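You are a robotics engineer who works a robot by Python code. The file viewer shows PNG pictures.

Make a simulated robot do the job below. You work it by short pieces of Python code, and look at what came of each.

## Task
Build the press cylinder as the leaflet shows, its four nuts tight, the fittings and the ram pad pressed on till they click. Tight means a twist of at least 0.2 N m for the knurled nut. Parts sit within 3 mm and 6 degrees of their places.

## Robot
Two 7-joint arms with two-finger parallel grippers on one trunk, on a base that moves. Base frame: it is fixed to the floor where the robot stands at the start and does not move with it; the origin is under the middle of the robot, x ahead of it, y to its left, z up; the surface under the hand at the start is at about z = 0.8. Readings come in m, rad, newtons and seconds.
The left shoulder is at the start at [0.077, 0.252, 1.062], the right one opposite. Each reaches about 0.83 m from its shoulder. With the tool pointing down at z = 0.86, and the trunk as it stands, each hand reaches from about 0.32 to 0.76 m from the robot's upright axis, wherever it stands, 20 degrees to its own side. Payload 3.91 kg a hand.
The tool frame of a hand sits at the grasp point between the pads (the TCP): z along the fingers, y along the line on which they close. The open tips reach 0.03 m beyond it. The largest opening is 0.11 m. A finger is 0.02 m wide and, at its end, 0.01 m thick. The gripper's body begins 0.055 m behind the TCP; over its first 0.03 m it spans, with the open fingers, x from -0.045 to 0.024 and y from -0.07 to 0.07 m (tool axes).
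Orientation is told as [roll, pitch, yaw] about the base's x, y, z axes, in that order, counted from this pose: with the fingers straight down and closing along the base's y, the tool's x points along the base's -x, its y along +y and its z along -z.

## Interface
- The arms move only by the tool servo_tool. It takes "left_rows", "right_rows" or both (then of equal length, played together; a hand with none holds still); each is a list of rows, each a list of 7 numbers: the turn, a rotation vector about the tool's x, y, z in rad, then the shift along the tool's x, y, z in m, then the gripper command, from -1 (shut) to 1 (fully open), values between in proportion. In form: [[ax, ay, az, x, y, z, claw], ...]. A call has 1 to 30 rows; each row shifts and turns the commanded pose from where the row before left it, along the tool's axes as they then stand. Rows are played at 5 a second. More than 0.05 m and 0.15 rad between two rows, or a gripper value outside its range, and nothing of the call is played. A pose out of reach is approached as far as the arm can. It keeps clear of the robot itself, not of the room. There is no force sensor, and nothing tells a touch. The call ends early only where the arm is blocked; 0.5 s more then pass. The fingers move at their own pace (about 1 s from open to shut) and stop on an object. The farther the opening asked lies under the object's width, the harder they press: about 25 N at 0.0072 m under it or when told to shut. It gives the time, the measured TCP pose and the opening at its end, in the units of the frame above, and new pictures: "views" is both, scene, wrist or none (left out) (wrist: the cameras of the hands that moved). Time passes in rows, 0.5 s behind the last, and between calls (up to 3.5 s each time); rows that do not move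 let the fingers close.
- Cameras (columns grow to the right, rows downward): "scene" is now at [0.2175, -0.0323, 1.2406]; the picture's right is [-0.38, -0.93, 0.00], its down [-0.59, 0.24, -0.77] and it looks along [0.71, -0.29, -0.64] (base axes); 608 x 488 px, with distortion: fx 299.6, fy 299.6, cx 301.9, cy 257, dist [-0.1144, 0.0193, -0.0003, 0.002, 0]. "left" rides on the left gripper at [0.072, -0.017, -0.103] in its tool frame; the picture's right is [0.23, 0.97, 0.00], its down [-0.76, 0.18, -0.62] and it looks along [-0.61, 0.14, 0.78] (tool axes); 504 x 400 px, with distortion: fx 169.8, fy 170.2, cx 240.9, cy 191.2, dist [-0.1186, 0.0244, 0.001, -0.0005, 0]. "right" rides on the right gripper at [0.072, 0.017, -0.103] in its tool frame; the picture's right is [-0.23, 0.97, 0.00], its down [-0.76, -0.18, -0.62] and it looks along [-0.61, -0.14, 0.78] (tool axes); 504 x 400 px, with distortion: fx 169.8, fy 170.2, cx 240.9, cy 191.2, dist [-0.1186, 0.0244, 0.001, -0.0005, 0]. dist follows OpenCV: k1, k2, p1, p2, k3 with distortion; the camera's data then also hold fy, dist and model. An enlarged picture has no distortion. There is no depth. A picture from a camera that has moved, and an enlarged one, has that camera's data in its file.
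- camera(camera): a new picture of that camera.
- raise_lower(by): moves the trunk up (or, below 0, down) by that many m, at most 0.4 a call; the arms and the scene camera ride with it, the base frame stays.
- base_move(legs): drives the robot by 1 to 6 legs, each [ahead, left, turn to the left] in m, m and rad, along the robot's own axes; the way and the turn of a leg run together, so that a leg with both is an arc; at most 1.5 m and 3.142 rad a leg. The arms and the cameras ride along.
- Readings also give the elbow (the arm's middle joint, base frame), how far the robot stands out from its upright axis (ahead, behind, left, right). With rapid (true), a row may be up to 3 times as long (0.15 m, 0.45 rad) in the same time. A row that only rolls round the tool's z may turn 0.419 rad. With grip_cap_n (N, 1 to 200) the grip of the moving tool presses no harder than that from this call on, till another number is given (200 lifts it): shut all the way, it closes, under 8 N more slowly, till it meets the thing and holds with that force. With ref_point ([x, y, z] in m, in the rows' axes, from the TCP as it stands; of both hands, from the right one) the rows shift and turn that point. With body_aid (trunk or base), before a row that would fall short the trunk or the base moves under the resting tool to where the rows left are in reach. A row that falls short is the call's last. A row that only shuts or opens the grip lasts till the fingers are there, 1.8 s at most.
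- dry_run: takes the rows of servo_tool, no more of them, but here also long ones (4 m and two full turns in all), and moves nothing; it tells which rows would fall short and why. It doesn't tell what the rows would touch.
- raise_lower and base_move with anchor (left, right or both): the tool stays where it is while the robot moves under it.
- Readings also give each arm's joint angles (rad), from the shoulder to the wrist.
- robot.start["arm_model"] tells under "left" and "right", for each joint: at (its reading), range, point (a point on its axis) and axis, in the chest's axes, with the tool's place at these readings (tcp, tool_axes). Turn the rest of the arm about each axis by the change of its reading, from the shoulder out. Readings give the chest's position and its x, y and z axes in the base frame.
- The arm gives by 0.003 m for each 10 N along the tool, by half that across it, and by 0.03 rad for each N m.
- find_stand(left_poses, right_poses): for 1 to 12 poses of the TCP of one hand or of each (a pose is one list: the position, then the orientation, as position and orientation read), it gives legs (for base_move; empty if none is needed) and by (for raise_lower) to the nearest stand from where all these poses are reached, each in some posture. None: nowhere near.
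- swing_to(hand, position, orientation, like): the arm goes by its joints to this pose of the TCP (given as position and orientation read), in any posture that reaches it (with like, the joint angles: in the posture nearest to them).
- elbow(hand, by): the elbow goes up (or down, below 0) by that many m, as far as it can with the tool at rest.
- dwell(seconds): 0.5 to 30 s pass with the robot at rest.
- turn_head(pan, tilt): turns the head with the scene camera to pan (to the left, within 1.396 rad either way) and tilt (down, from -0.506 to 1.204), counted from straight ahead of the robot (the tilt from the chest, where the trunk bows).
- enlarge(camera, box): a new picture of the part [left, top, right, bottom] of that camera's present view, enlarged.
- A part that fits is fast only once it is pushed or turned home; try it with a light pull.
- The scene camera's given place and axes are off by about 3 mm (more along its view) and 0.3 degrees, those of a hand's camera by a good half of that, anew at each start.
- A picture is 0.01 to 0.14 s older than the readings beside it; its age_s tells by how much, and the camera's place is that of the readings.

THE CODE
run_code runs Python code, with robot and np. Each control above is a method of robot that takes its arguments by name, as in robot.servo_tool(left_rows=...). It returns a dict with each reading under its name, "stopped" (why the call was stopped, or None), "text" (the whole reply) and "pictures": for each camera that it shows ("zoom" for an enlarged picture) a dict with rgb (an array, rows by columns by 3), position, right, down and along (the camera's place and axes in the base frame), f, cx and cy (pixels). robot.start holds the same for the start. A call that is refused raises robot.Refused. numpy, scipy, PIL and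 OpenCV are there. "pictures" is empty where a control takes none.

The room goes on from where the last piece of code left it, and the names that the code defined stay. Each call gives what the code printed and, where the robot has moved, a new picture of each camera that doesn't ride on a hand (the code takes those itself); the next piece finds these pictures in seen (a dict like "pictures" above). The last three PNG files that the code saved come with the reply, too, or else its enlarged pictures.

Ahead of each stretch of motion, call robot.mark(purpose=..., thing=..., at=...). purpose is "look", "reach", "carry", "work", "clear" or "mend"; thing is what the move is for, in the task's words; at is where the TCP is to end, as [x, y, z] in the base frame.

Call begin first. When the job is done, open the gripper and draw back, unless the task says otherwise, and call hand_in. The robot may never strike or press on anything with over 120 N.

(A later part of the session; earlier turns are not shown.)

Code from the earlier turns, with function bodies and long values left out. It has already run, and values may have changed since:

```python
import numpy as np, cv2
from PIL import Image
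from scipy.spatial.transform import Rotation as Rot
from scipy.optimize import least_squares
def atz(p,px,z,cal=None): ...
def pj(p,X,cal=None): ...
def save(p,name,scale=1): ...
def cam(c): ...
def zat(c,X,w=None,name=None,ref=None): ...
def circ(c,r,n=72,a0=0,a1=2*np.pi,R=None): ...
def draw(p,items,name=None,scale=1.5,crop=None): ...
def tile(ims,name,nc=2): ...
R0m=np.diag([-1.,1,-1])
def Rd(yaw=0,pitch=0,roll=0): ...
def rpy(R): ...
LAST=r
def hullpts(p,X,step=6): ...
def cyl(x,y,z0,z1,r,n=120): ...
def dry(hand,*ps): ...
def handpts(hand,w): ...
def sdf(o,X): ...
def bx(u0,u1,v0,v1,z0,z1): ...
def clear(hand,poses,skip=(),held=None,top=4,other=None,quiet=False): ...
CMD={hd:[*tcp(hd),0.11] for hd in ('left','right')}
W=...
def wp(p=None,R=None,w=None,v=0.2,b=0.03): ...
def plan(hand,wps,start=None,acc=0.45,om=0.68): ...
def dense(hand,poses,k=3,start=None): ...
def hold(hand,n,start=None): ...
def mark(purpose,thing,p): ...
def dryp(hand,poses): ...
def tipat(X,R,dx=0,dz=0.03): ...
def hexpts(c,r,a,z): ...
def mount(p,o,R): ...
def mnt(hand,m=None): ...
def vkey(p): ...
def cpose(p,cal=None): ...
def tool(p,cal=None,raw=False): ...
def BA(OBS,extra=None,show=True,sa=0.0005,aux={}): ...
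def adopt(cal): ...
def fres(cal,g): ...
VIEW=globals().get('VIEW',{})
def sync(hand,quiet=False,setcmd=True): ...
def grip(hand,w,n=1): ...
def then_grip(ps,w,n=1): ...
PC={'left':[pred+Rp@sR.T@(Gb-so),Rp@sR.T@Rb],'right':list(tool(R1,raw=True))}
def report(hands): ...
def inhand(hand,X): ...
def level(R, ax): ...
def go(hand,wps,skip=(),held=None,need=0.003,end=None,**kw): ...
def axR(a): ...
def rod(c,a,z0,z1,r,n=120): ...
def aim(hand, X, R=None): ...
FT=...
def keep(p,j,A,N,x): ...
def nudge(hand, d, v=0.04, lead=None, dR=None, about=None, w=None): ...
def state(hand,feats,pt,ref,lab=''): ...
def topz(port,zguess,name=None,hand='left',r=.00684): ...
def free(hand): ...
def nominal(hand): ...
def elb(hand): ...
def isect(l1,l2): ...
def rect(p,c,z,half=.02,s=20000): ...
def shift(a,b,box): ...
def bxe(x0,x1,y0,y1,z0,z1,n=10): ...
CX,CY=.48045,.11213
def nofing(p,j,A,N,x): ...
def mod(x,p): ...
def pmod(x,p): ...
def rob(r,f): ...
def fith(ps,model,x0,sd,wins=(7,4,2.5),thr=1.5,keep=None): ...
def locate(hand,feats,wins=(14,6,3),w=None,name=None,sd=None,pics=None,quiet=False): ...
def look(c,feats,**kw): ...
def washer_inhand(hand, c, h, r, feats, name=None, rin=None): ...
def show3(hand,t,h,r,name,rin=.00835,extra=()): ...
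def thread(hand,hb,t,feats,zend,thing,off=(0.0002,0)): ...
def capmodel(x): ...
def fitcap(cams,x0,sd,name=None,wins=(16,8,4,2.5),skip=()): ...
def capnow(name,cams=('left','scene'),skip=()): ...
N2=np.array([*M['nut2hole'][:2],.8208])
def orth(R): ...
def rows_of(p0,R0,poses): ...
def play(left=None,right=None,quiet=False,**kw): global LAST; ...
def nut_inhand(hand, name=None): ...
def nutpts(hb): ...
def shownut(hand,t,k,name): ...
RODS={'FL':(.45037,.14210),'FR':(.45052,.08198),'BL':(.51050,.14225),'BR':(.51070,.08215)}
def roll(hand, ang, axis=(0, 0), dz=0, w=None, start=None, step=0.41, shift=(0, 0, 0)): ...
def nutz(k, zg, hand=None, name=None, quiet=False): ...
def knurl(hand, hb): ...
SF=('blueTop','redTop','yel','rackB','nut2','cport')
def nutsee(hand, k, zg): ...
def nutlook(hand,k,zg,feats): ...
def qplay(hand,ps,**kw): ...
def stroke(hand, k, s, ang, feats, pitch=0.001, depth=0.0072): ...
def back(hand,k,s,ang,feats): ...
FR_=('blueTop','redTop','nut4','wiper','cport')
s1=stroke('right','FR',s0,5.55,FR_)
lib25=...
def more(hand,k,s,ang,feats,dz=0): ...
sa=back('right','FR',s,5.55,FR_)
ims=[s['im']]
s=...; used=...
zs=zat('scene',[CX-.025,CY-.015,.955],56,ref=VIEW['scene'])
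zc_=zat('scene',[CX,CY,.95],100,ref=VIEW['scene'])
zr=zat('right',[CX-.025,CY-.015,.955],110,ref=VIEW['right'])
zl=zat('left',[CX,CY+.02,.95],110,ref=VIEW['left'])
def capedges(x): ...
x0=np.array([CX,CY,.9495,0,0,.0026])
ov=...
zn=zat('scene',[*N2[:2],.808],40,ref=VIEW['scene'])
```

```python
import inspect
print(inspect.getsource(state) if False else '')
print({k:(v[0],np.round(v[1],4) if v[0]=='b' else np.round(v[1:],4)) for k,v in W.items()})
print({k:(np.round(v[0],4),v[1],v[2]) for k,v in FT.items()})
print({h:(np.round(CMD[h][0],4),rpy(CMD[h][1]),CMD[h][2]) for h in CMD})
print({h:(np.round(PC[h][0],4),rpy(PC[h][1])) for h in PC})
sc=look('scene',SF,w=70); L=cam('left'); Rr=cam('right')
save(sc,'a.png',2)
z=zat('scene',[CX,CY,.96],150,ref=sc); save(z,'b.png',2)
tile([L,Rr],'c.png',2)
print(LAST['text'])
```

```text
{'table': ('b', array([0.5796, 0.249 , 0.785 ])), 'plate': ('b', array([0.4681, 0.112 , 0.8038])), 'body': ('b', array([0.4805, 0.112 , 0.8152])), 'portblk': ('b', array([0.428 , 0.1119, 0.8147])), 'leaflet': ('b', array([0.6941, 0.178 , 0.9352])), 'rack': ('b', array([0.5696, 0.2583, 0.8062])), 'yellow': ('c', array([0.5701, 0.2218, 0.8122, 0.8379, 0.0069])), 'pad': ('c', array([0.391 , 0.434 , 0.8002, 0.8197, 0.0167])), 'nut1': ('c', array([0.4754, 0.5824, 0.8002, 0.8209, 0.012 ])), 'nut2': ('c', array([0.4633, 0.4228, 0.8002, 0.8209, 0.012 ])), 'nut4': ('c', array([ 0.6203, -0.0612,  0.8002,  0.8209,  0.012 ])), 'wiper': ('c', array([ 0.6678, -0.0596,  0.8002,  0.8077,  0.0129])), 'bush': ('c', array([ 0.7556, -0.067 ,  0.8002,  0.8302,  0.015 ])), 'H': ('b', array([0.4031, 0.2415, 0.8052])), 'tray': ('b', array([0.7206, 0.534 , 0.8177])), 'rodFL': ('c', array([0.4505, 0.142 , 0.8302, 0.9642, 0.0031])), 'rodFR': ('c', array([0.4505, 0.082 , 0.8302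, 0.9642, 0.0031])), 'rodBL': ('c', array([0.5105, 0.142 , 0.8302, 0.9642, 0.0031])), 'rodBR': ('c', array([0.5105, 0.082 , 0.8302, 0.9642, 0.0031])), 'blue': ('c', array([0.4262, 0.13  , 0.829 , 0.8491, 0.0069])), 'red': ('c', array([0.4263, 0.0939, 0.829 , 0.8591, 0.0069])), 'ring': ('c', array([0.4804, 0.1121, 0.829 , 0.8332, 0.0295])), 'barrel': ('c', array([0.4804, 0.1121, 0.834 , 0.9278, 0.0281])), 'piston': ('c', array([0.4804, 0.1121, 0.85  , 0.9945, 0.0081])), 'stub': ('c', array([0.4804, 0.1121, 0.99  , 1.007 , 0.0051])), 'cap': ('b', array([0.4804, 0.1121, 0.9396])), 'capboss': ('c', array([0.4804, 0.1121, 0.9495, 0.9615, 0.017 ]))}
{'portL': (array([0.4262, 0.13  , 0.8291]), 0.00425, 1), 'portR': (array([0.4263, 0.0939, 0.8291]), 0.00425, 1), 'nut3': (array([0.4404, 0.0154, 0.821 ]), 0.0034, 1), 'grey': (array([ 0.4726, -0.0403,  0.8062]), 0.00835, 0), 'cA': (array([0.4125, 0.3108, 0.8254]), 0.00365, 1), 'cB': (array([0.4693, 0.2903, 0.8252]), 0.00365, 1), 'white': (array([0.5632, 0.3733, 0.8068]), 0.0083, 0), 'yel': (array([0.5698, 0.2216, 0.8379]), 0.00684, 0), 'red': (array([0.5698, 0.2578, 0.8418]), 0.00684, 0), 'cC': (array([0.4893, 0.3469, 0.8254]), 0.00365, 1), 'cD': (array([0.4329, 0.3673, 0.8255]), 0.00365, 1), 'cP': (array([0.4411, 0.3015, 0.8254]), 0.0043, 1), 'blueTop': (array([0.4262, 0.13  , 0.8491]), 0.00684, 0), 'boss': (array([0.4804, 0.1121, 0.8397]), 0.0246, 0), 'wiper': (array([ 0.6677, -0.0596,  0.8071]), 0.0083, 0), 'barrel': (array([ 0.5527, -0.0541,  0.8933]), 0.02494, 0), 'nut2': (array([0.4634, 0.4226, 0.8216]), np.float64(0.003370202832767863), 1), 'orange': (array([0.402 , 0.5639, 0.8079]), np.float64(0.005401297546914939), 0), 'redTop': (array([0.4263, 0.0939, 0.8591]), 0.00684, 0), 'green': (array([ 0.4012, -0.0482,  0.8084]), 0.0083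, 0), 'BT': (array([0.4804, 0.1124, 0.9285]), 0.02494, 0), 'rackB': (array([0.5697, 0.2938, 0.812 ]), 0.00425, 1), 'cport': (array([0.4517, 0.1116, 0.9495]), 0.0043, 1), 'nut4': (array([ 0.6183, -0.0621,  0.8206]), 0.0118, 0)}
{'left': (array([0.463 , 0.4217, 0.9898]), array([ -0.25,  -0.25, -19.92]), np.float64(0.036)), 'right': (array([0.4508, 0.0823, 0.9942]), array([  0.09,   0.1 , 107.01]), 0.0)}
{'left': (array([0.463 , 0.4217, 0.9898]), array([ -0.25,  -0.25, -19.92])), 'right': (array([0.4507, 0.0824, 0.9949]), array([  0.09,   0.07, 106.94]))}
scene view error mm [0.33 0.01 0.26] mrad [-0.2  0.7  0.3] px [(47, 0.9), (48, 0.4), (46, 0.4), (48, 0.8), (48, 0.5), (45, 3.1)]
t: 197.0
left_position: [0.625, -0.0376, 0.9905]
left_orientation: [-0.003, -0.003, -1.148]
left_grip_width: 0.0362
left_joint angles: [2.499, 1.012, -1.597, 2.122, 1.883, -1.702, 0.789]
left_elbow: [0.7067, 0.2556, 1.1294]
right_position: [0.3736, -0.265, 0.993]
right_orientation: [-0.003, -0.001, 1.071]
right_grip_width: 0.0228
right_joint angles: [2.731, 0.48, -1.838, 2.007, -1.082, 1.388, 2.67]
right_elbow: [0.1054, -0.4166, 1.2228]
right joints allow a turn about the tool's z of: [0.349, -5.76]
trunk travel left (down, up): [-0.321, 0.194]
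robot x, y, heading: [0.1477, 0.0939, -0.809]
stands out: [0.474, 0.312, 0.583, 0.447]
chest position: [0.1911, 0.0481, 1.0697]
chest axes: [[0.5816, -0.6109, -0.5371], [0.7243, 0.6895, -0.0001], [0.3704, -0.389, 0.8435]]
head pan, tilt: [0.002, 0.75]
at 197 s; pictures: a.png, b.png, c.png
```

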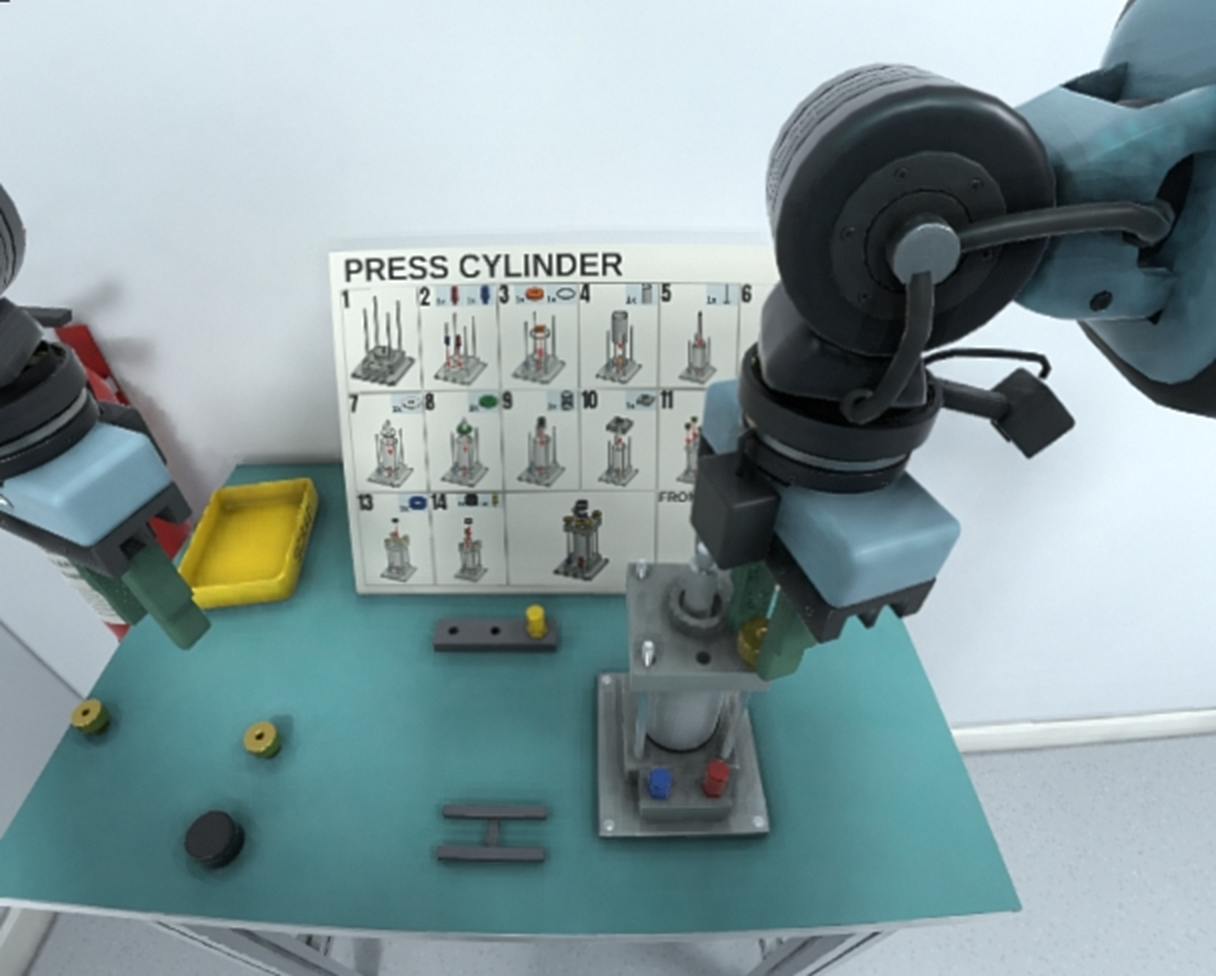

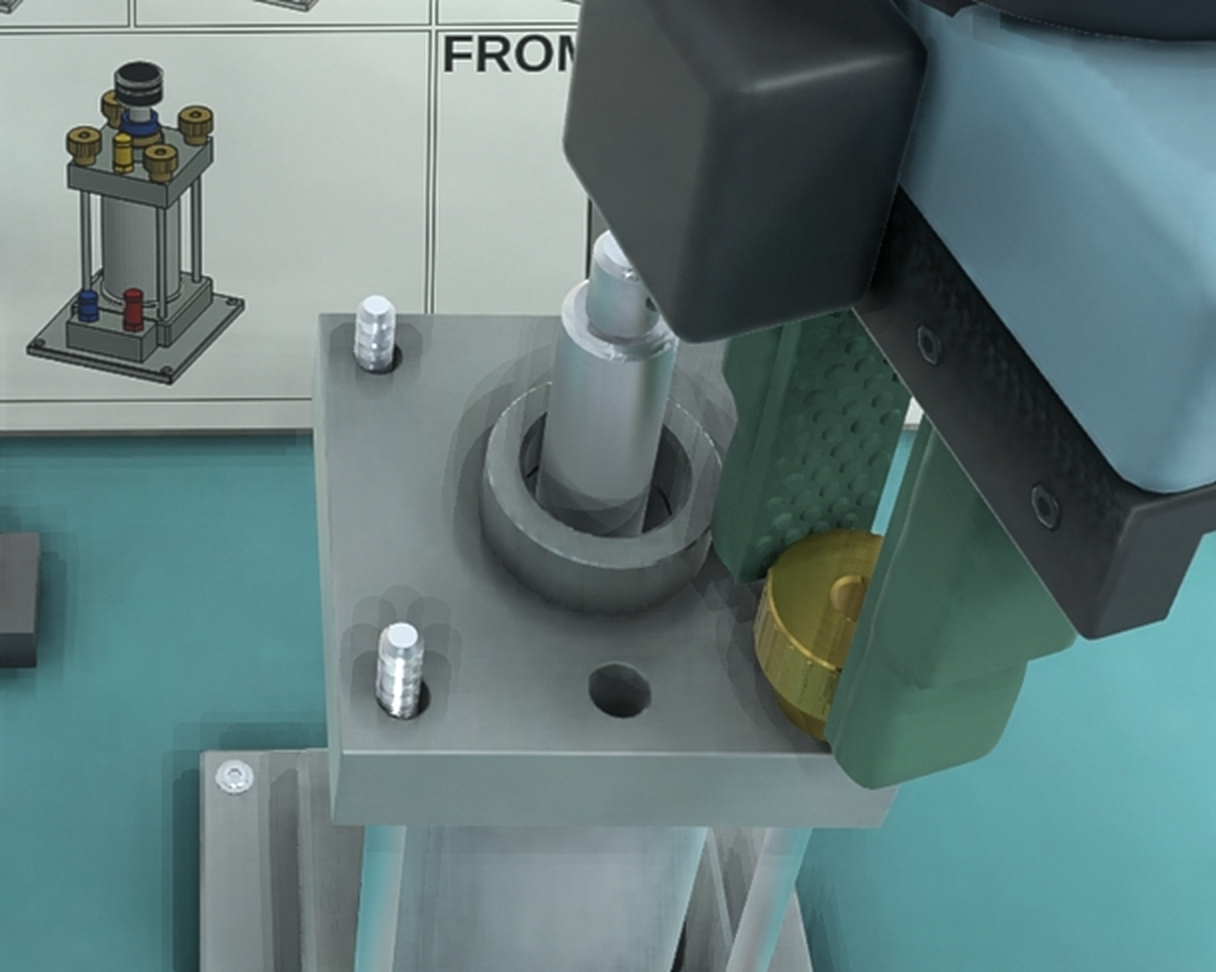

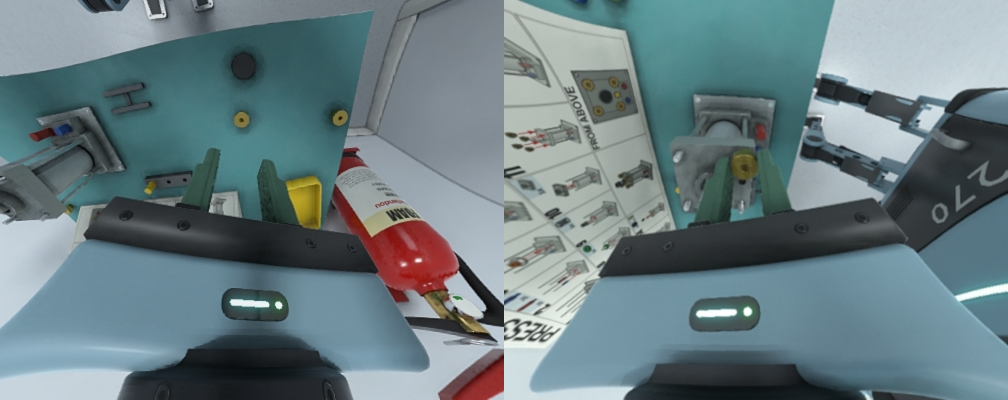

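```python
code='''
def split(R):
    # R = lean * Rz(yaw) * R0m
    z=-R[:,2]; c=np.cross([0,0,1.],z); s_=np.linalg.norm(c); l=c/max(s_,1e-12)*np.arctan2(s_,z[2])
    M=Rot.from_rotvec(-l).as_matrix()@R@R0m
    return l[:2],np.arctan2(M[1,0],M[0,0])
def join(l,yaw): return Rot.from_rotvec([l[0],l[1],0]).as_matrix()@Rot.from_rotvec([0,0,yaw]).as_matrix()@R0m
def wq(p=None,dyaw=None,lean=None,w=None,v=0.2,b=0.03): return dict(p=None if p is None else np.array(p,float),dyaw=dyaw,lean=lean,w=w,v=v,b=b)
def plan2(hand,wps,start=None,acc=0.45,om=0.70):
    # as plan, but the turn about the hand's axis is a plain number (degrees from the start, counter-clockwise), of any size
    p,R,w=start or CMD[hand]; l0,y0=split(R); Y=[np.r_[p,l0,y0,w]]; Vs=[];Bs=[0]
    for k in wps:
        y=Y[-1].copy()
        if k['p'] is not None: y[:3]=k['p']
        if k['lean'] is not None: y[3:5]=k['lean']
        if k['dyaw'] is not None: y[5]=y0+np.radians(k['dyaw'])
        if k['w'] is not None: y[6]=k['w']
        Y.append(y);Vs.append(k['v']);Bs.append(k['b'])
    Y=np.array(Y);n=len(wps); dY=np.diff(Y,axis=0)
    L=[max(np.linalg.norm(d[:3]),np.linalg.norm(d[3:6])*0.12,abs(d[6])*0.3,1e-5) for d in dY]
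    S=np.r_[0,np.cumsum(L)]; s=np.linspace(0,S[-1],2000)
    lin=lambda s:np.stack([np.interp(s,S,Y[:,j]) for j in range(7)],-1)
    Q=lin(s)
    for i in range(1,n):
        b=min(Bs[i],L[i-1]*(0.5 if i>1 else 0.9),L[i]*(0.5 if i<n-1 else 0.9))
        if b<=0: continue
        m=np.abs(s-S[i])<b; t=((s[m]-S[i]+b)/(2*b))[:,None]
        Q[m]=(1-t)**2*lin(S[i]-b)+2*t*(1-t)*Y[i]+t*t*lin(S[i]+b)
    dl=np.linalg.norm(np.diff(Q[:,:3],axis=0),axis=1); RR=Rot.from_rotvec(np.c_[Q[:,3:5],0*s])*Rot.from_rotvec(np.c_[0*s,0*s,Q[:,5]]); da=(RR[1:]*RR[:-1].inv()).magnitude()
    ds=np.maximum(np.maximum(np.maximum(dl,da*0.12),np.abs(np.diff(Q[:,6]))*0.3),1e-9)
    seg=np.clip(np.searchsorted(S,s[1:]-1e-12)-1,0,n-1)
    vm=np.minimum(np.minimum(np.array(Vs)[seg],om*ds/np.maximum(da,1e-12)),0.1*ds/np.maximum(np.abs(np.diff(Q[:,6])),1e-12))
    T=np.diff(Q[:,:3],axis=0)/ds[:,None]; kap=np.r_[0,np.linalg.norm(np.diff(T,axis=0),axis=1)/ds[1:]]
    vm=np.minimum(vm,np.maximum(np.sqrt(acc/np.maximum(kap,1e-9)),0.01))
    v=np.r_[0,np.minimum(vm[:-1],vm[1:]),0]
    for i in range(1,len(v)): v[i]=min(v[i],np.sqrt(v[i-1]**2+2*acc*ds[i-1]))
    for i in range(len(v)-2,-1,-1): v[i]=min(v[i],np.sqrt(v[i+1]**2+2*acc*ds[i]))
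    t=np.r_[0,np.cumsum(2*ds/np.maximum(v[1:]+v[:-1],1e-9))]; N=max(1,int(np.ceil(t[-1]/0.2-0.02)))
    out=[]
    for tt in np.linspace(0,t[-1],N+1)[1:]:
        q=np.array([np.interp(tt,t,Q[:,j]) for j in range(7)]); out.append((q[:3],join(q[3:5],q[5]),q[6]))
    return out
def check(hand,ps,skip=(),held=None,need=0.003,top=5):
    c=clear(hand,dense(hand,ps),skip=skip,held=held,top=top); t=dryp(hand,ps); print(len(ps),'rows;',t)
    return t.startswith('every') and (not c or c[0][1][0]>need)
'''
exec(code); open('lib.py','a').write(code)
W['nutFR']=('c',*RODS['FR'],.959,.9715,.012)
W['nut4']=('c',.6183,-.0622,.8002,.8209,.012)
p0=CMD['right'][0].copy(); print(np.degrees(split(CMD['right'][1])[1]))
st=(p0,CMD['right'][1],.0305)
N4=np.array([.6183,-.0622])
pr=[st]+plan2('right',[wq(p0+[0,0,.022],v=.08,b=.008),wq(p0+[.01,-.05,.035],dyaw=50,b=.03),wq([.59,-.062,.985],dyaw=205,w=.034,b=.05),wq([*N4,.915],dyaw=253,lean=[0,0])],start=st)
print(check('right',pr,skip=('nutFR','rodFR','capboss')))
pl=plan2('left',[wq([*N2[:2],.865],dyaw=20,lean=[0,0],w=.034,b=.01),wq([*N2[:2],.8433],v=.06)])
print(N2, check('left',pl,skip=('nut2',)))
```

```text
107.00842370239309
right clearance: piston/finger@2 3.9, stub/finger@2 6.9, cap/finger@2 14.5, rodBR/finger@2 29.6, leaflet/finger@104 30.0
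35 rows; every row is in reach
True
left clearance: table/finger@20 13.4, pad/finger@18 45.9
7 rows; every row is in reach
[0.4634 0.4226 0.8208] True
at 197 s; pictures: scene
```

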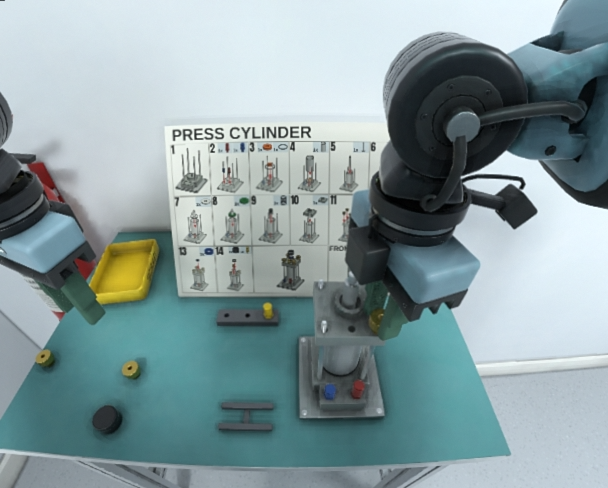

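```python
pa=[st]+plan2('right',[wq(p0+[0,0,.022],v=.08,b=.008),wq(p0+[.008,-.04,.033],dyaw=30)],start=st)
assert check('right',pa,skip=('nutFR','rodFR','capboss'))
mark('clear','knurled nut',pa[-1][0]); play(right=pa,quiet=True)
sc=look('scene',SF[:-1],w=70); save(zat('scene',[CX,CY,.96],110,ref=sc),'a.png',2)
nominal('right')
pr=plan2('right',[wq([.59,-.062,.985],dyaw=165,w=.034,b=.05),wq([*N4,.915],dyaw=210,lean=[0,0])])
pl=plan2('left',[wq([*N2[:2],.865],dyaw=45,lean=[0,0],w=.034,b=.01),wq([*N2[:2],.8433],v=.06)])
assert check('right',pr) and check('left',pl,skip=('nut2',))
pl=pl+[pl[-1]]*2; pl=then_grip(pl,0.0)
mark('reach','knurled nut',[*N2[:2],.8433]); play(left=pl,right=pr)
hbL,axL=nut_inhand('left','b.png')
save(VIEW['right'],'c.png',2)
```

```text
right clearance: piston/finger@2 3.9, stub/finger@2 6.9, cap/finger@2 14.5, rodBR/finger@2 29.6, barrel/finger@2 36.4
8 rows; every row is in reach
scene view error mm [ 0.17 -0.06  0.15] mrad [ 0.2  0.3 -0.1] px [(47, 0.7), (48, 0.7), (46, 0.3), (48, 0.9), (48, 0.5)]
right clearance: leaflet/finger@83 25.7, nutFR/finger@0 28.0, rodFR/finger@0 38.7, piston/finger@0 38.7, stub/finger@0 40.1
28 rows; every row is in reach
left clearance: table/finger@26 13.4, pad/finger@24 36.0
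9 rows; every row is in reach
left w 22.9 q [2.257, 1.031, -1.806, 2.197, 1.541, -1.433, 1.602]
left tool [462.27 422.69 844.62] [ 0.28 -0.27 24.71] vs cmd [-1.15  0.06  1.32] [ 0.37 -0.13 -0.37]
   vs summed rows [-1.15  0.06  1.32  0.37 -0.13 -0.37]
right w 33.2 q [2.189, 0.667, -1.532, 1.504, -1.532, 1.646, -2.087]
right tool [618.5  -62.49 913.31] [  0.01   0.07 -12.88] vs cmd [ 0.2  -0.29 -1.69] [0.02 0.06 0.1 ]
   vs summed rows [ 0.45 -0.35 -2.33  0.01  0.06  0.18]
t 205.5 chest [0.099 0.169 1.073] stopped None
nut in hand [-1.45 -0.08 44.51] px 0.19 z 800.12
at 205 s; pictures: scene, a.png, b.png, c.png
```

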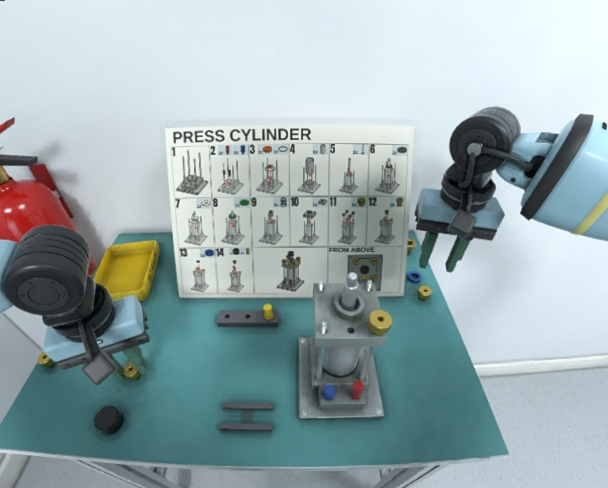

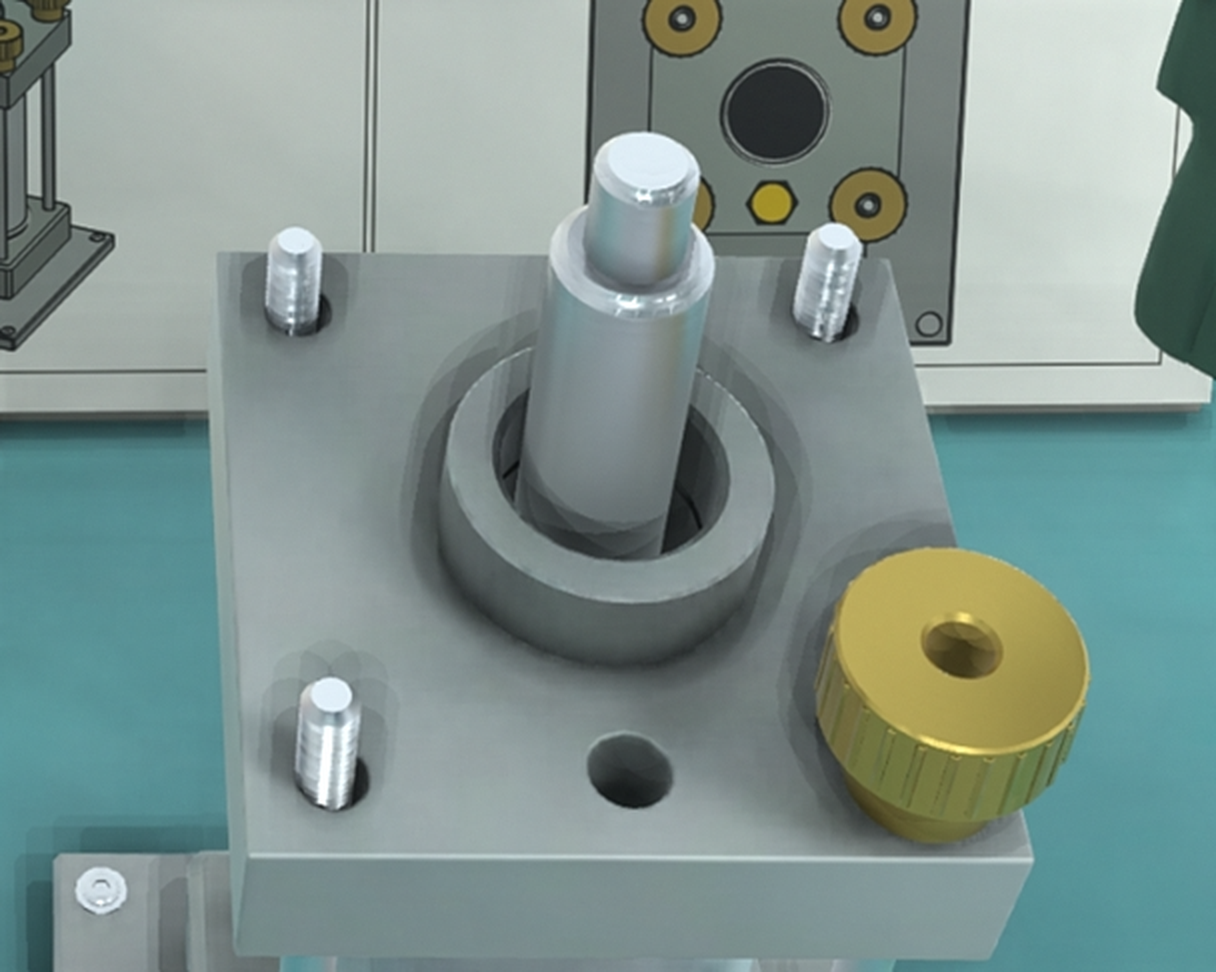

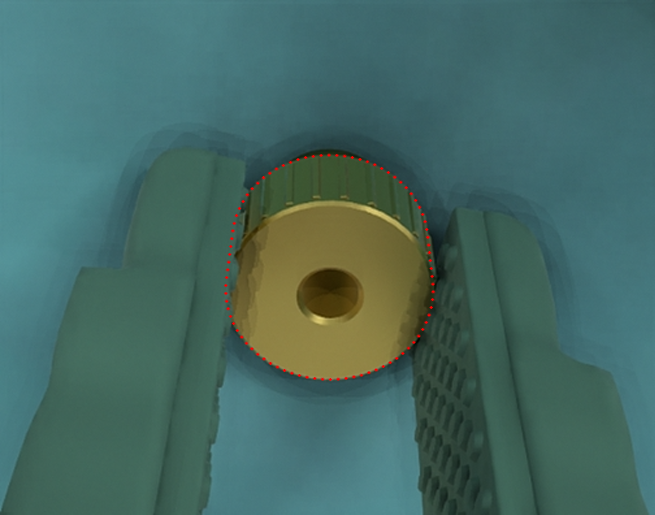

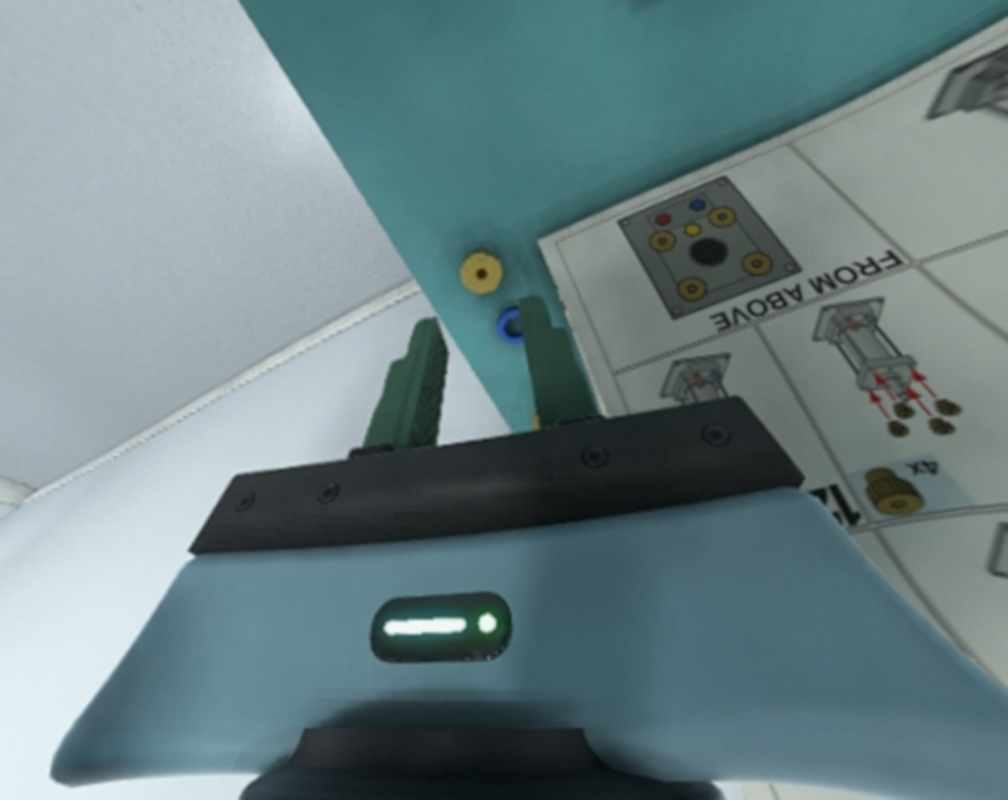

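```python
sc=look('scene',('blueTop','redTop','yel','rackB','nut4'),w=70)
import dis
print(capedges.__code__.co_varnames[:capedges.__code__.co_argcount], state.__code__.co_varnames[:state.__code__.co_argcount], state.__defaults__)
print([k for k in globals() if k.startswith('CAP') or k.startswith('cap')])
for c in ('left','right'):
    print(c,pj(VIEW[c],np.array([CX,CY,.95])))
zl=zat('left',[CX,CY,.93],120,ref=VIEW['left']); zr=zat('right',[CX,CY,.93],120,ref=VIEW['right'])
tile([zl,zr,VIEW['left']],'a.png',3)
zs=zat('scene',[CX,CY,.955],110,ref=sc)
def capbox(x,hw=.039,th=.021):
    R=Rot.from_rotvec(x[3:6]).as_matrix(); C=np.array([[-1,1],[-1,-1],[1,-1],[1,1]])*hw
    T=np.c_[C,np.zeros(4)]; B=np.c_[C,-th*np.ones(4)]
    return x[:3]+T@R.T,x[:3]+B@R.T,R
T,B,R=capbox(np.r_[CX,CY,.9495,0,0,0])
seg=lambda a,b:np.linspace(a,b,25)
draw(zs,[np.concatenate([seg(T[i],T[(i+1)%4]) for i in range(4)]+[seg(B[0],B[1])]),circ([CX,CY,.9615],.017,40),circ([CX-.029,CY,.9495],.0043,20),np.concatenate([circ([*RODS[k],.9638],.002,12) for k in RODS]),hullpts(zs,cyl(*RODS['FR'],.9587,.970,.01196))[0]],'b.png',2)
```

```text
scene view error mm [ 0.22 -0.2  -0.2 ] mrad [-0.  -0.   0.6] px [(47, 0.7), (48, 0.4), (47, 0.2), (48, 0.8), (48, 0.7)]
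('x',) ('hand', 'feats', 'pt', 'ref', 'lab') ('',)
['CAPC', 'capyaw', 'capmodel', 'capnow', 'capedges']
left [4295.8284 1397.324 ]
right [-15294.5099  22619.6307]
at 205 s; pictures: a.png, b.png
```

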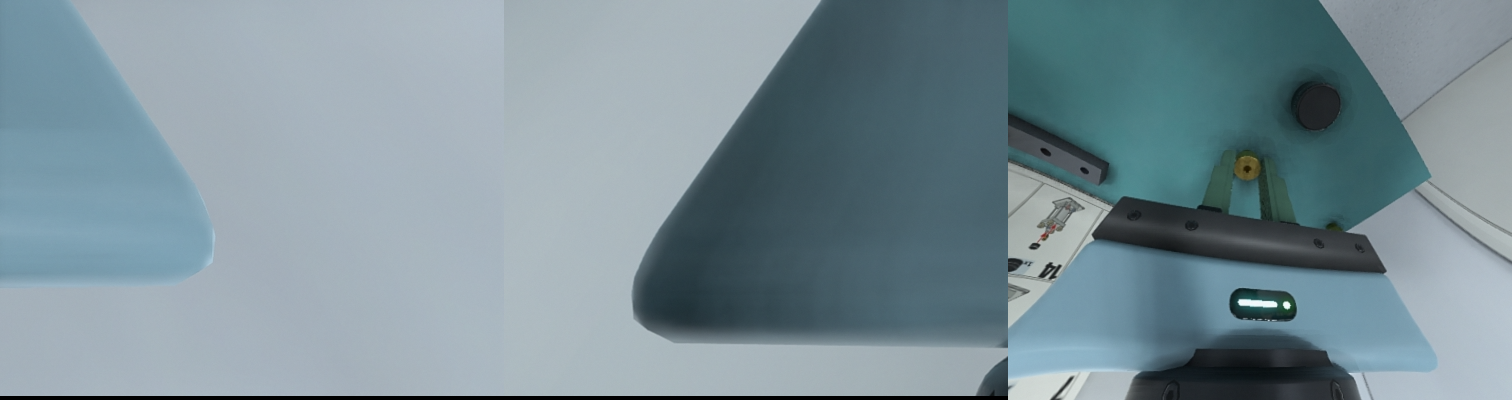

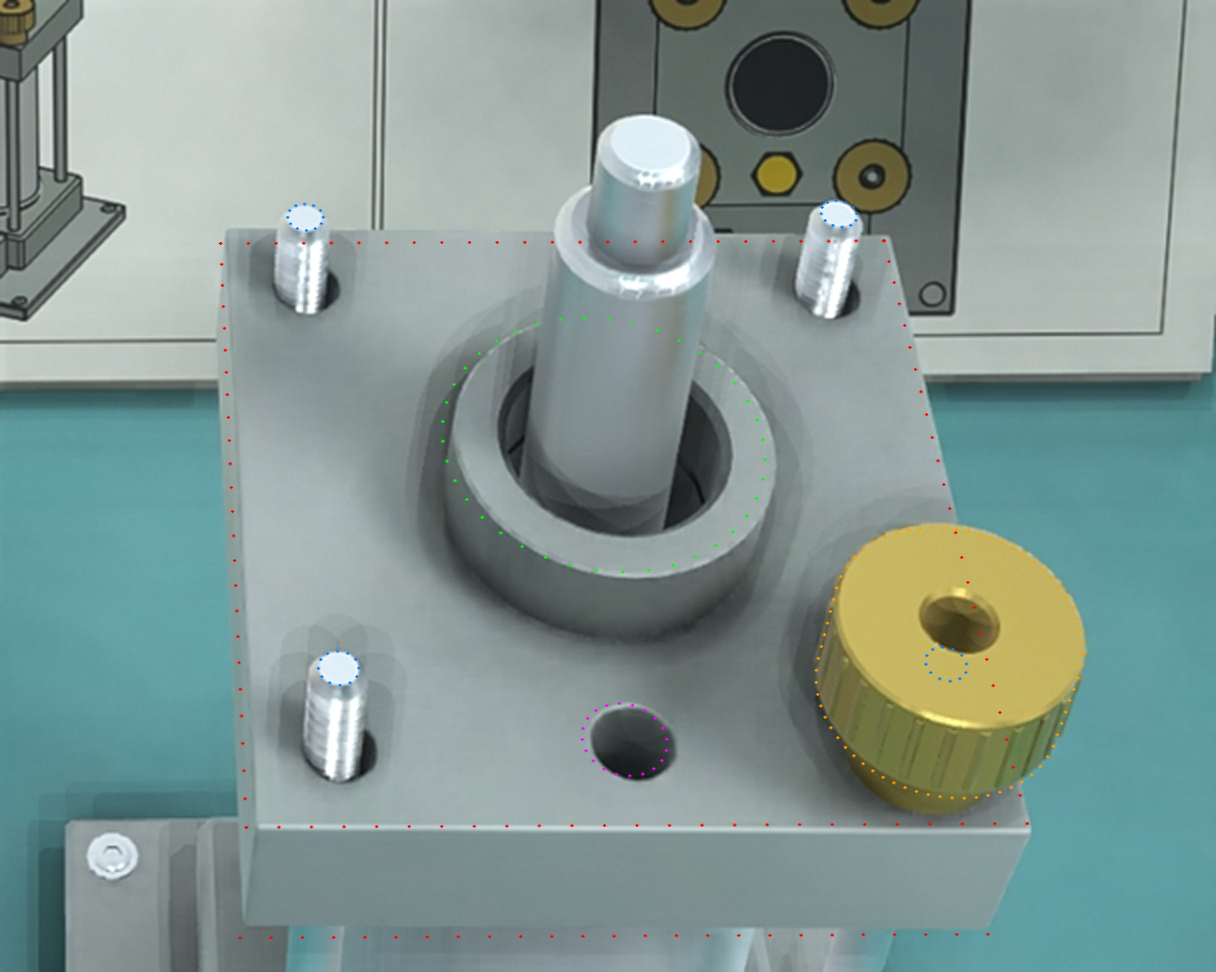

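```python
px=np.array([(258,828),(1030,829),(889,236),(226,229),(249,926),(990,928)])/2-.25
def f(x):
    T,B,R=capbox(x[:6],x[6],x[7]); q=pj(zs,np.r_[T,B[:2]])
    return np.r_[(q-px).ravel()/.6,(x[:3]-[CX,CY,.9498])/[.0006,.0006,.0006],(x[6]-.039)/.0002,(x[7]-.02)/.001]
r=least_squares(f,np.r_[CX,CY,.9495,0,0,0,.039,.02],x_scale=1e-3); x=r.x
print(np.round(x[:3]*1e3,2),np.round(np.degrees(x[3:6]),2),x[6:],np.round(r.fun,1)); print(np.round(capbox(x[:6],x[6],x[7])[0]*1e3,1))
for k in RODS: FT['t'+k]=(np.array([*RODS[k],.9638]),.002,0)
free('right')
z=zat('right',[*N4,.815],84,ref=VIEW['right'])
x4,D,m=fith([z],lambda x,p:[cyl(x[0],x[1],x[2]+.0092,x[2]+.0205,.01196)],[*N4,.8001],[.003,.003,.0003],wins=(16,8,4,2.5))
print(x4,m); draw(z,[hullpts(z,cyl(x4[0],x4[1],x4[2]+.0092,x4[2]+.0205,.01196))[0]],'a.png',1.3)
o,R=tool(VIEW['right']); print('tool',o,'cmd',CMD['right'][0])
# left: carry to BL
o,R=tool(VIEW['left']); Rl=level(Rd(75),axL); print(rpy(Rl))
tgt=np.array([*RODS['BL'],.9688])-Rl@hbL; print(tgt)
W.pop('nut2',None); FT.pop('nut2',None); SF=('blueTop','redTop','yel','rackB','tFL','tBR')
pl=plan('left',[wp(CMD['left'][0]+[0,0,.03],v=.12,b=.015),wp([.50,.27,1.035],Rd(60),b=.06),wp(tgt+[0,.012,.018],Rl,b=.02),wp(tgt,v=.06)])
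print(check('left',pl,held=(.0229,nutpts(hbL)),skip=(('table','held'),)))
pr=plan2('right',[wq([*x4[:2],.865],dyaw=13,b=.01),wq([*x4[:2],.8433+.0010],v=.06)])
print(check('right',pr,skip=('nut4',)))
```

```text
[480.49 111.27 949.85] [ 1.37 -1.94  0.37] [0.0389 0.0197] [ 0.2 -0.2  1.5  0.4 -0.5 -0.9  1.1  1.1 -1.6  0.1 -0.9 -0.6  0.1 -1.4  0.1 -0.6 -0.3]
[[441.4 149.9 949.5]
 [441.9  72.2 947.6]
 [519.6  72.6 950.2]
 [519.1 150.4 952.1]]
[ 0.6182 -0.0627  0.8002] 0.5150521781713593
tool [ 0.6185 -0.0625  0.9133] cmd [ 0.6183 -0.0622  0.915 ]
[ 0.28 -0.27 75.  ]
[0.5102 0.1406 1.0133]
left clearance: rodBL/held@41 5.8, table/finger@0 16.0, piston/finger@41 17.2, cap/held@41 19.1, capboss/held@41 20.0
14 rows; every row is in reach
True
right clearance: leaflet/finger@12 5.7, table/finger@14 14.4, wiper/finger@14 29.8
5 rows; every row is in reach
True
at 205 s; pictures: scene, a.png
```

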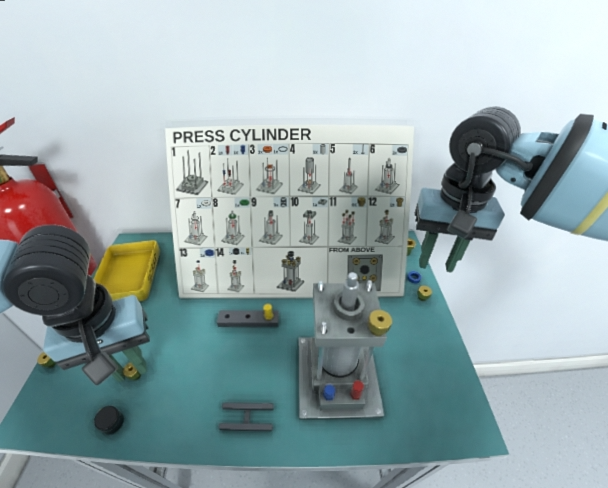

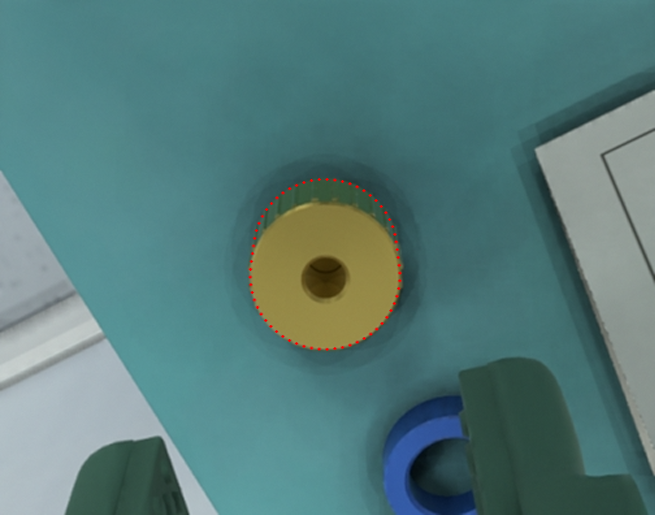

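```python
print(atz(z,[535/1.3,150/1.3],.803))
best=[]
for dy in (13,25,35,45):
    pr=plan2('right',[wq([*x4[:2],.865],dyaw=dy,b=.01),wq([*x4[:2],.8443],v=.06)]); c=clear('right',dense('right',pr),skip=('nut4',),top=2)
pr=plan2('right',[wq([*x4[:2],.865],dyaw=33,b=.01),wq([*x4[:2],.8443],v=.06)])
assert check('right',pr,skip=('nut4',))
pr=then_grip(pr+[pr[-1]]*2,0.0)
mark('carry','knurled nut',tgt); play(left=pl,right=pr)
hbR,axR_=nut_inhand('right','c.png')
LF_=('yel','rackB','tFL','tBR','blueTop','redTop')
o,R,t=state('left',LF_,hbL,np.array([*RODS['BL'],.9688]))
sc=look('scene',SF,w=70)
zs_=shownut('left',t,'BL','a.png'); save(VIEW['left'],'b.png',2)
```

```text
[ 0.62   -0.0254  0.803 ]
right clearance: leaflet/finger@12 5.7, table/finger@14 14.4
right clearance: leaflet/finger@17 4.9, table/finger@17 14.4
right clearance: leaflet/finger@20 8.0, table/finger@20 14.4
right clearance: leaflet/finger@26 12.2, table/finger@26 14.4
right clearance: leaflet/finger@20 7.2, table/finger@20 14.4, wiper/finger@20 25.8
7 rows; every row is in reach
left w 22.9 q [2.545, 0.138, -1.653, 1.525, 1.979, -1.581, 2.686]
left tool [ 509.58  140.51 1011.63] [ 0.37 -0.65 74.87] vs cmd [-0.62 -0.1  -1.66] [ 0.39 -0.01 -0.13]
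   vs summed rows [-0.62 -0.1  -1.66  0.39 -0.01 -0.13]
right w 22.8 q [2.073, 0.667, -1.564, 1.504, -1.614, 1.539, -2.667]
right tool [619.45 -61.88 842.27] [ 0.    0.18 20.19] vs cmd [ 1.3   0.87 -2.03] [-0.06  0.17  0.17]
   vs summed rows [ 1.56  0.79 -2.68 -0.08  0.17  0.25]
t 208.8 chest [0.097 0.17  1.071] stopped None
nut in hand [ 0.49 -0.1  41.92] px 0.35 z 800.35
left view error mm [-0.01 -0.17  0.59] mrad [0.5 0.5 0.4] px [(28, 1.0), (46, 0.2), (38, 0.6), (18, 1.7), (7, 2.4)]
 point-ref mm [-0.72  0.1  -1.02]
scene view error mm [0.26 0.01 0.12] mrad [-0.3  0.5  0. ] px [(47, 0.8), (48, 0.4), (47, 0.4), (48, 0.8), (48, 0.3), (47, 0.3)]
at 209 s; pictures: scene, c.png, a.png, b.png
```

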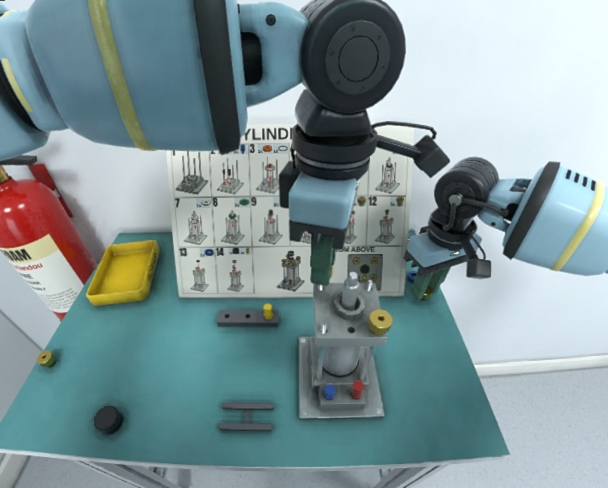

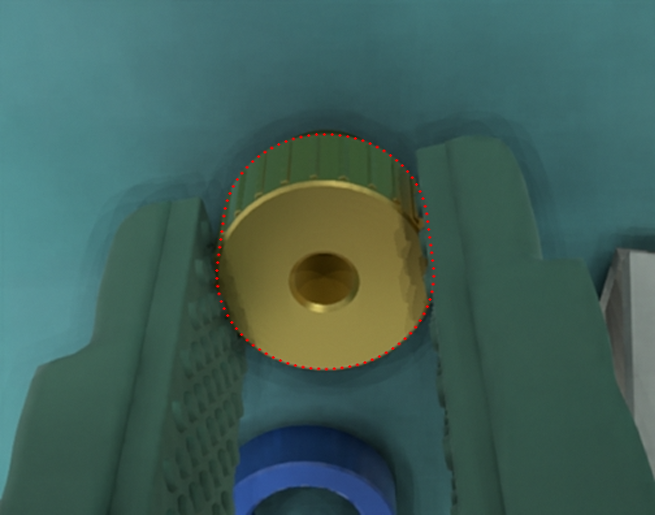

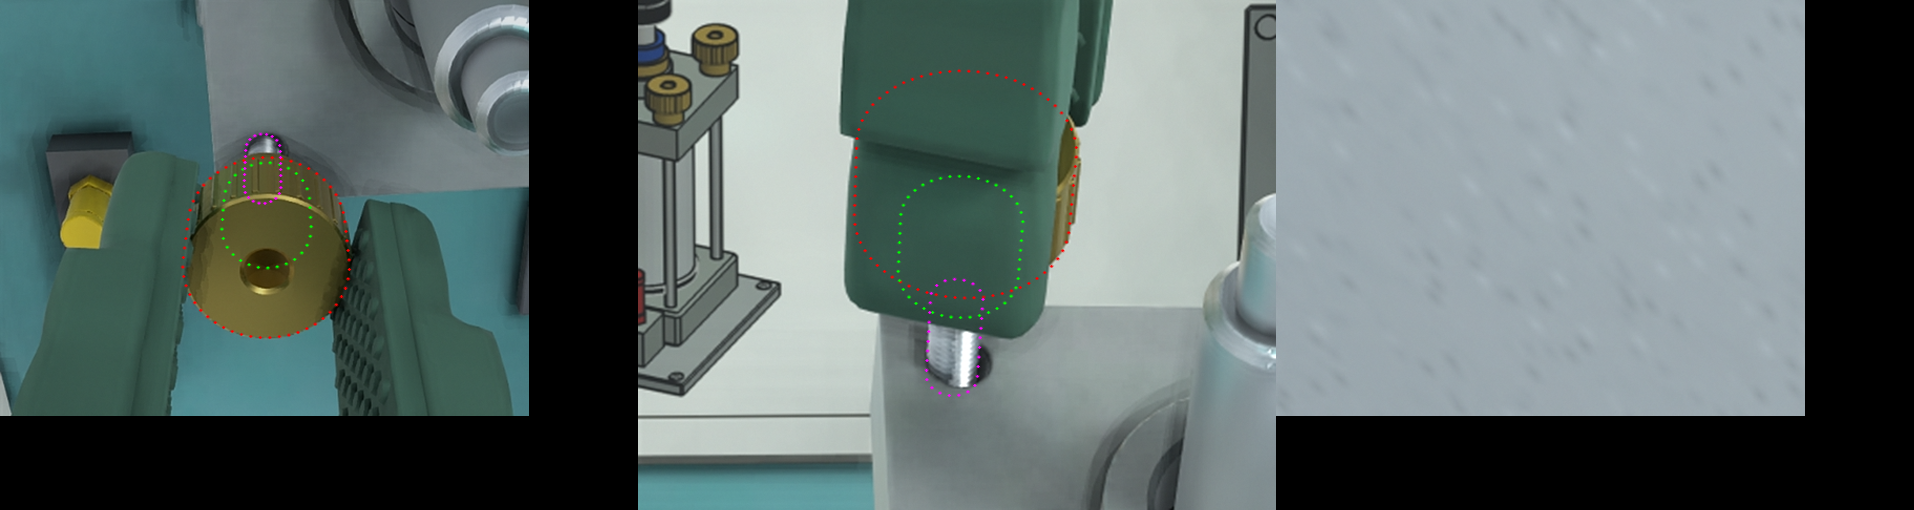

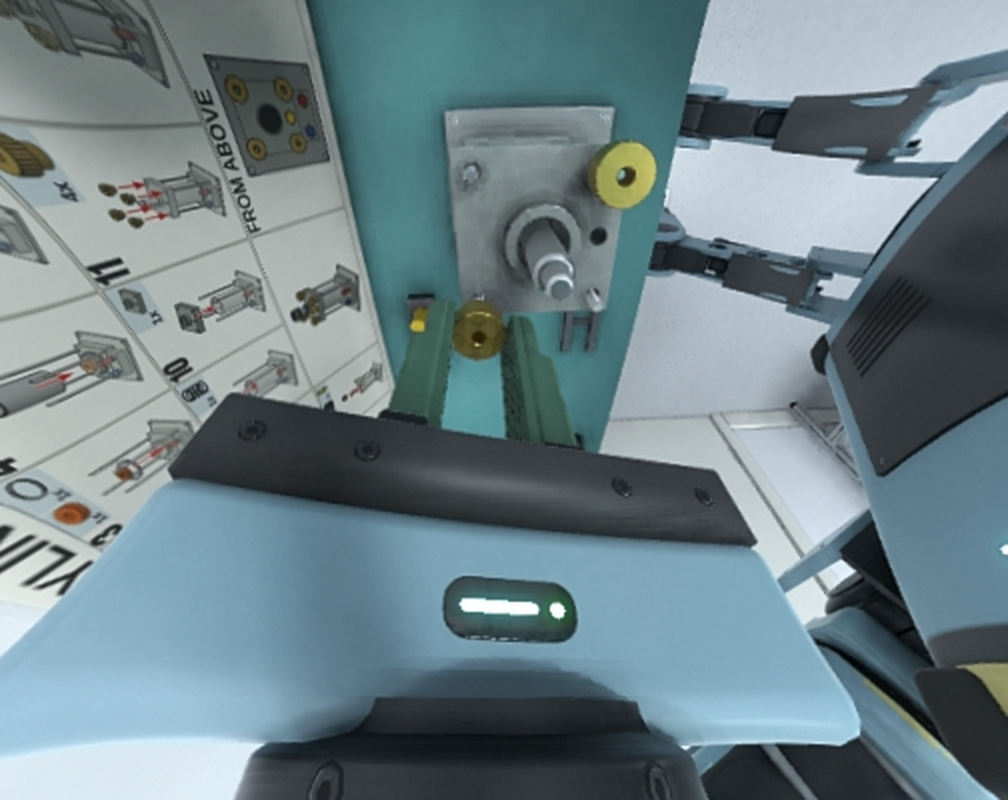

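```python
FT['hFR']=(np.array([*RODS['FR'],.9703]),.0118,0)
LF_=('yel','tFL','tBR','hFR')
locate('left',[FT[k] for k in LF_],name='b.png')
def nut_air(hand,hb,sc,name=None,sdz=.0003):
    o,R=tool(VIEW[hand]); t=o+R@hb
    z=zat(hand,t+[0,0,.015],84,ref=VIEW[hand])
    x,D,m=fith([z],lambda x,p:[cyl(x[0],x[1],x[2]+.0092,x[2]+.0205,.01196)],t,[.001,.001,sdz],wins=(8,4,2.5),keep=lambda p,j,A,N,x:np.abs(N[:,1])>0.35)
    print('in hand',np.round((x-o)@R*1e3,2),'px',round(m,2)); return x,(x-o)@R
t,hb2=nut_air('left',hbL,sc); print((t-[*RODS['BL'],.9638])*1e3)
# scene check: right edge of the knurl
zq=zat('scene',t+[0,0,.012],50,ref=sc)
x,D,m=fith([zq],lambda x,p:[cyl(x[0],x[1],x[2]+.0092,x[2]+.0205,.01196)],t,[0,.001,0],wins=(8,4,2.5),keep=lambda p,j,A,N,x:N[:,0]>0.9)
print('scene v',(x-[*RODS['BL'],.9638])*1e3,m,len(D[0][2]))
# cap from both
zc=zat('left',[CX,CY,.95],130,ref=VIEW['left']); T,B,R=capbox(np.r_[.4805,.1113,.94985,np.radians([1.37,-1.94,.37])],.0389,.0197)
ims=[draw(zc,[np.concatenate([seg(T[i],T[(i+1)%4]) for i in range(4)]),np.concatenate([seg(a,b) for a,b in zip(capbox(np.r_[CX,CY,.9495,0,0,0])[0],np.roll(capbox(np.r_[CX,CY,.9495,0,0,0])[0],1,0))])],scale=2),draw(zq,[hullpts(zq,cyl(x[0],x[1],x[2]+.0092,x[2]+.0205,.01196))[0]],scale=1.5)]
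tile(ims,'a.png',2)
```

```text
left view error mm [ 0.04 -0.22  0.68] mrad [0.4 0.4 0.4] px [(27, 1.2), (45, 0.5), (46, 0.2), (48, 1.0)]
in hand [-1.4  -0.1  44.44] px 0.31
[-0.6551 -0.0182  4.1205]
scene v [-0.6551 -0.392   4.1205] 0.35750830130280065 19
at 209 s; pictures: b.png
```

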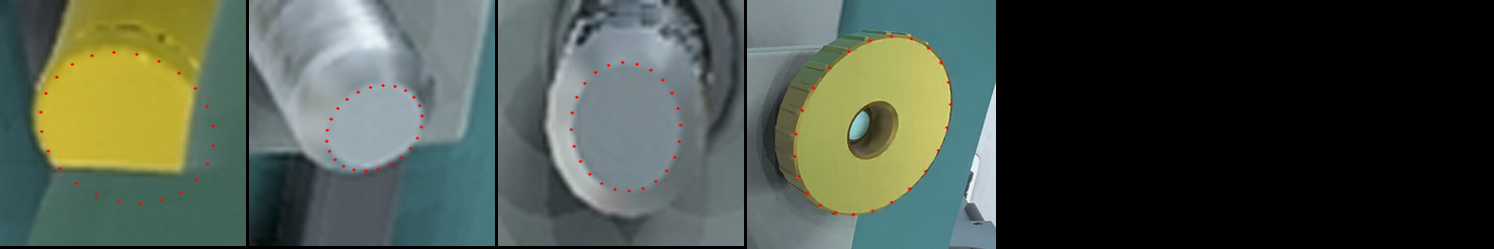

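```python
Image.fromarray(ims[0]).save('c.png')
hbL=(hbL+hb2)/2
d=np.array([.00065,.0002,-.0041-.0095])
mark('carry','knurled nut',tool(VIEW['left'])[0]+d)
play(left=nudge('left',d,lead=.2,v=.025))
o,R,t=state('left',LF_,hbL,np.array([*RODS['BL'],.9638-.0086]))
t2,hb3=nut_air('left',hbL,sc); print((t2-[*RODS['BL'],.9638])*1e3)
sc=look('scene',SF,w=70); zs_=shownut('left',t2,'BL','a.png')
```

```text
left w 22.5 q [2.524, 0.141, -1.665, 1.543, 1.958, -1.562, 2.695]
left tool [509.8  141.65 998.19] [ 0.48 -0.66 74.82] vs cmd [-1.05  0.84 -1.51] [ 0.44  0.09 -0.18]
   vs summed rows [-1.05  0.84 -1.51  0.44  0.09 -0.18]
t 209.9 chest [0.098 0.17  1.071] stopped None
left view error mm [ 0.48 -1.09  0.48] mrad [-0.   0.1  0.6] px [(21, 0.9), (47, 0.4), (48, 0.4), (48, 0.9)]
 point-ref mm [-0.05  0.26 -0.99]
in hand [-1.22 -0.09 44.44] px 0.16
[-0.0977  0.0564 -9.5578]
scene view error mm [0.26 0.06 0.14] mrad [-0.2  0.5 -0. ] px [(47, 0.7), (48, 0.5), (47, 0.4), (48, 0.8), (48, 0.4), (47, 0.3)]
at 210 s; pictures: scene, c.png, a.png
```

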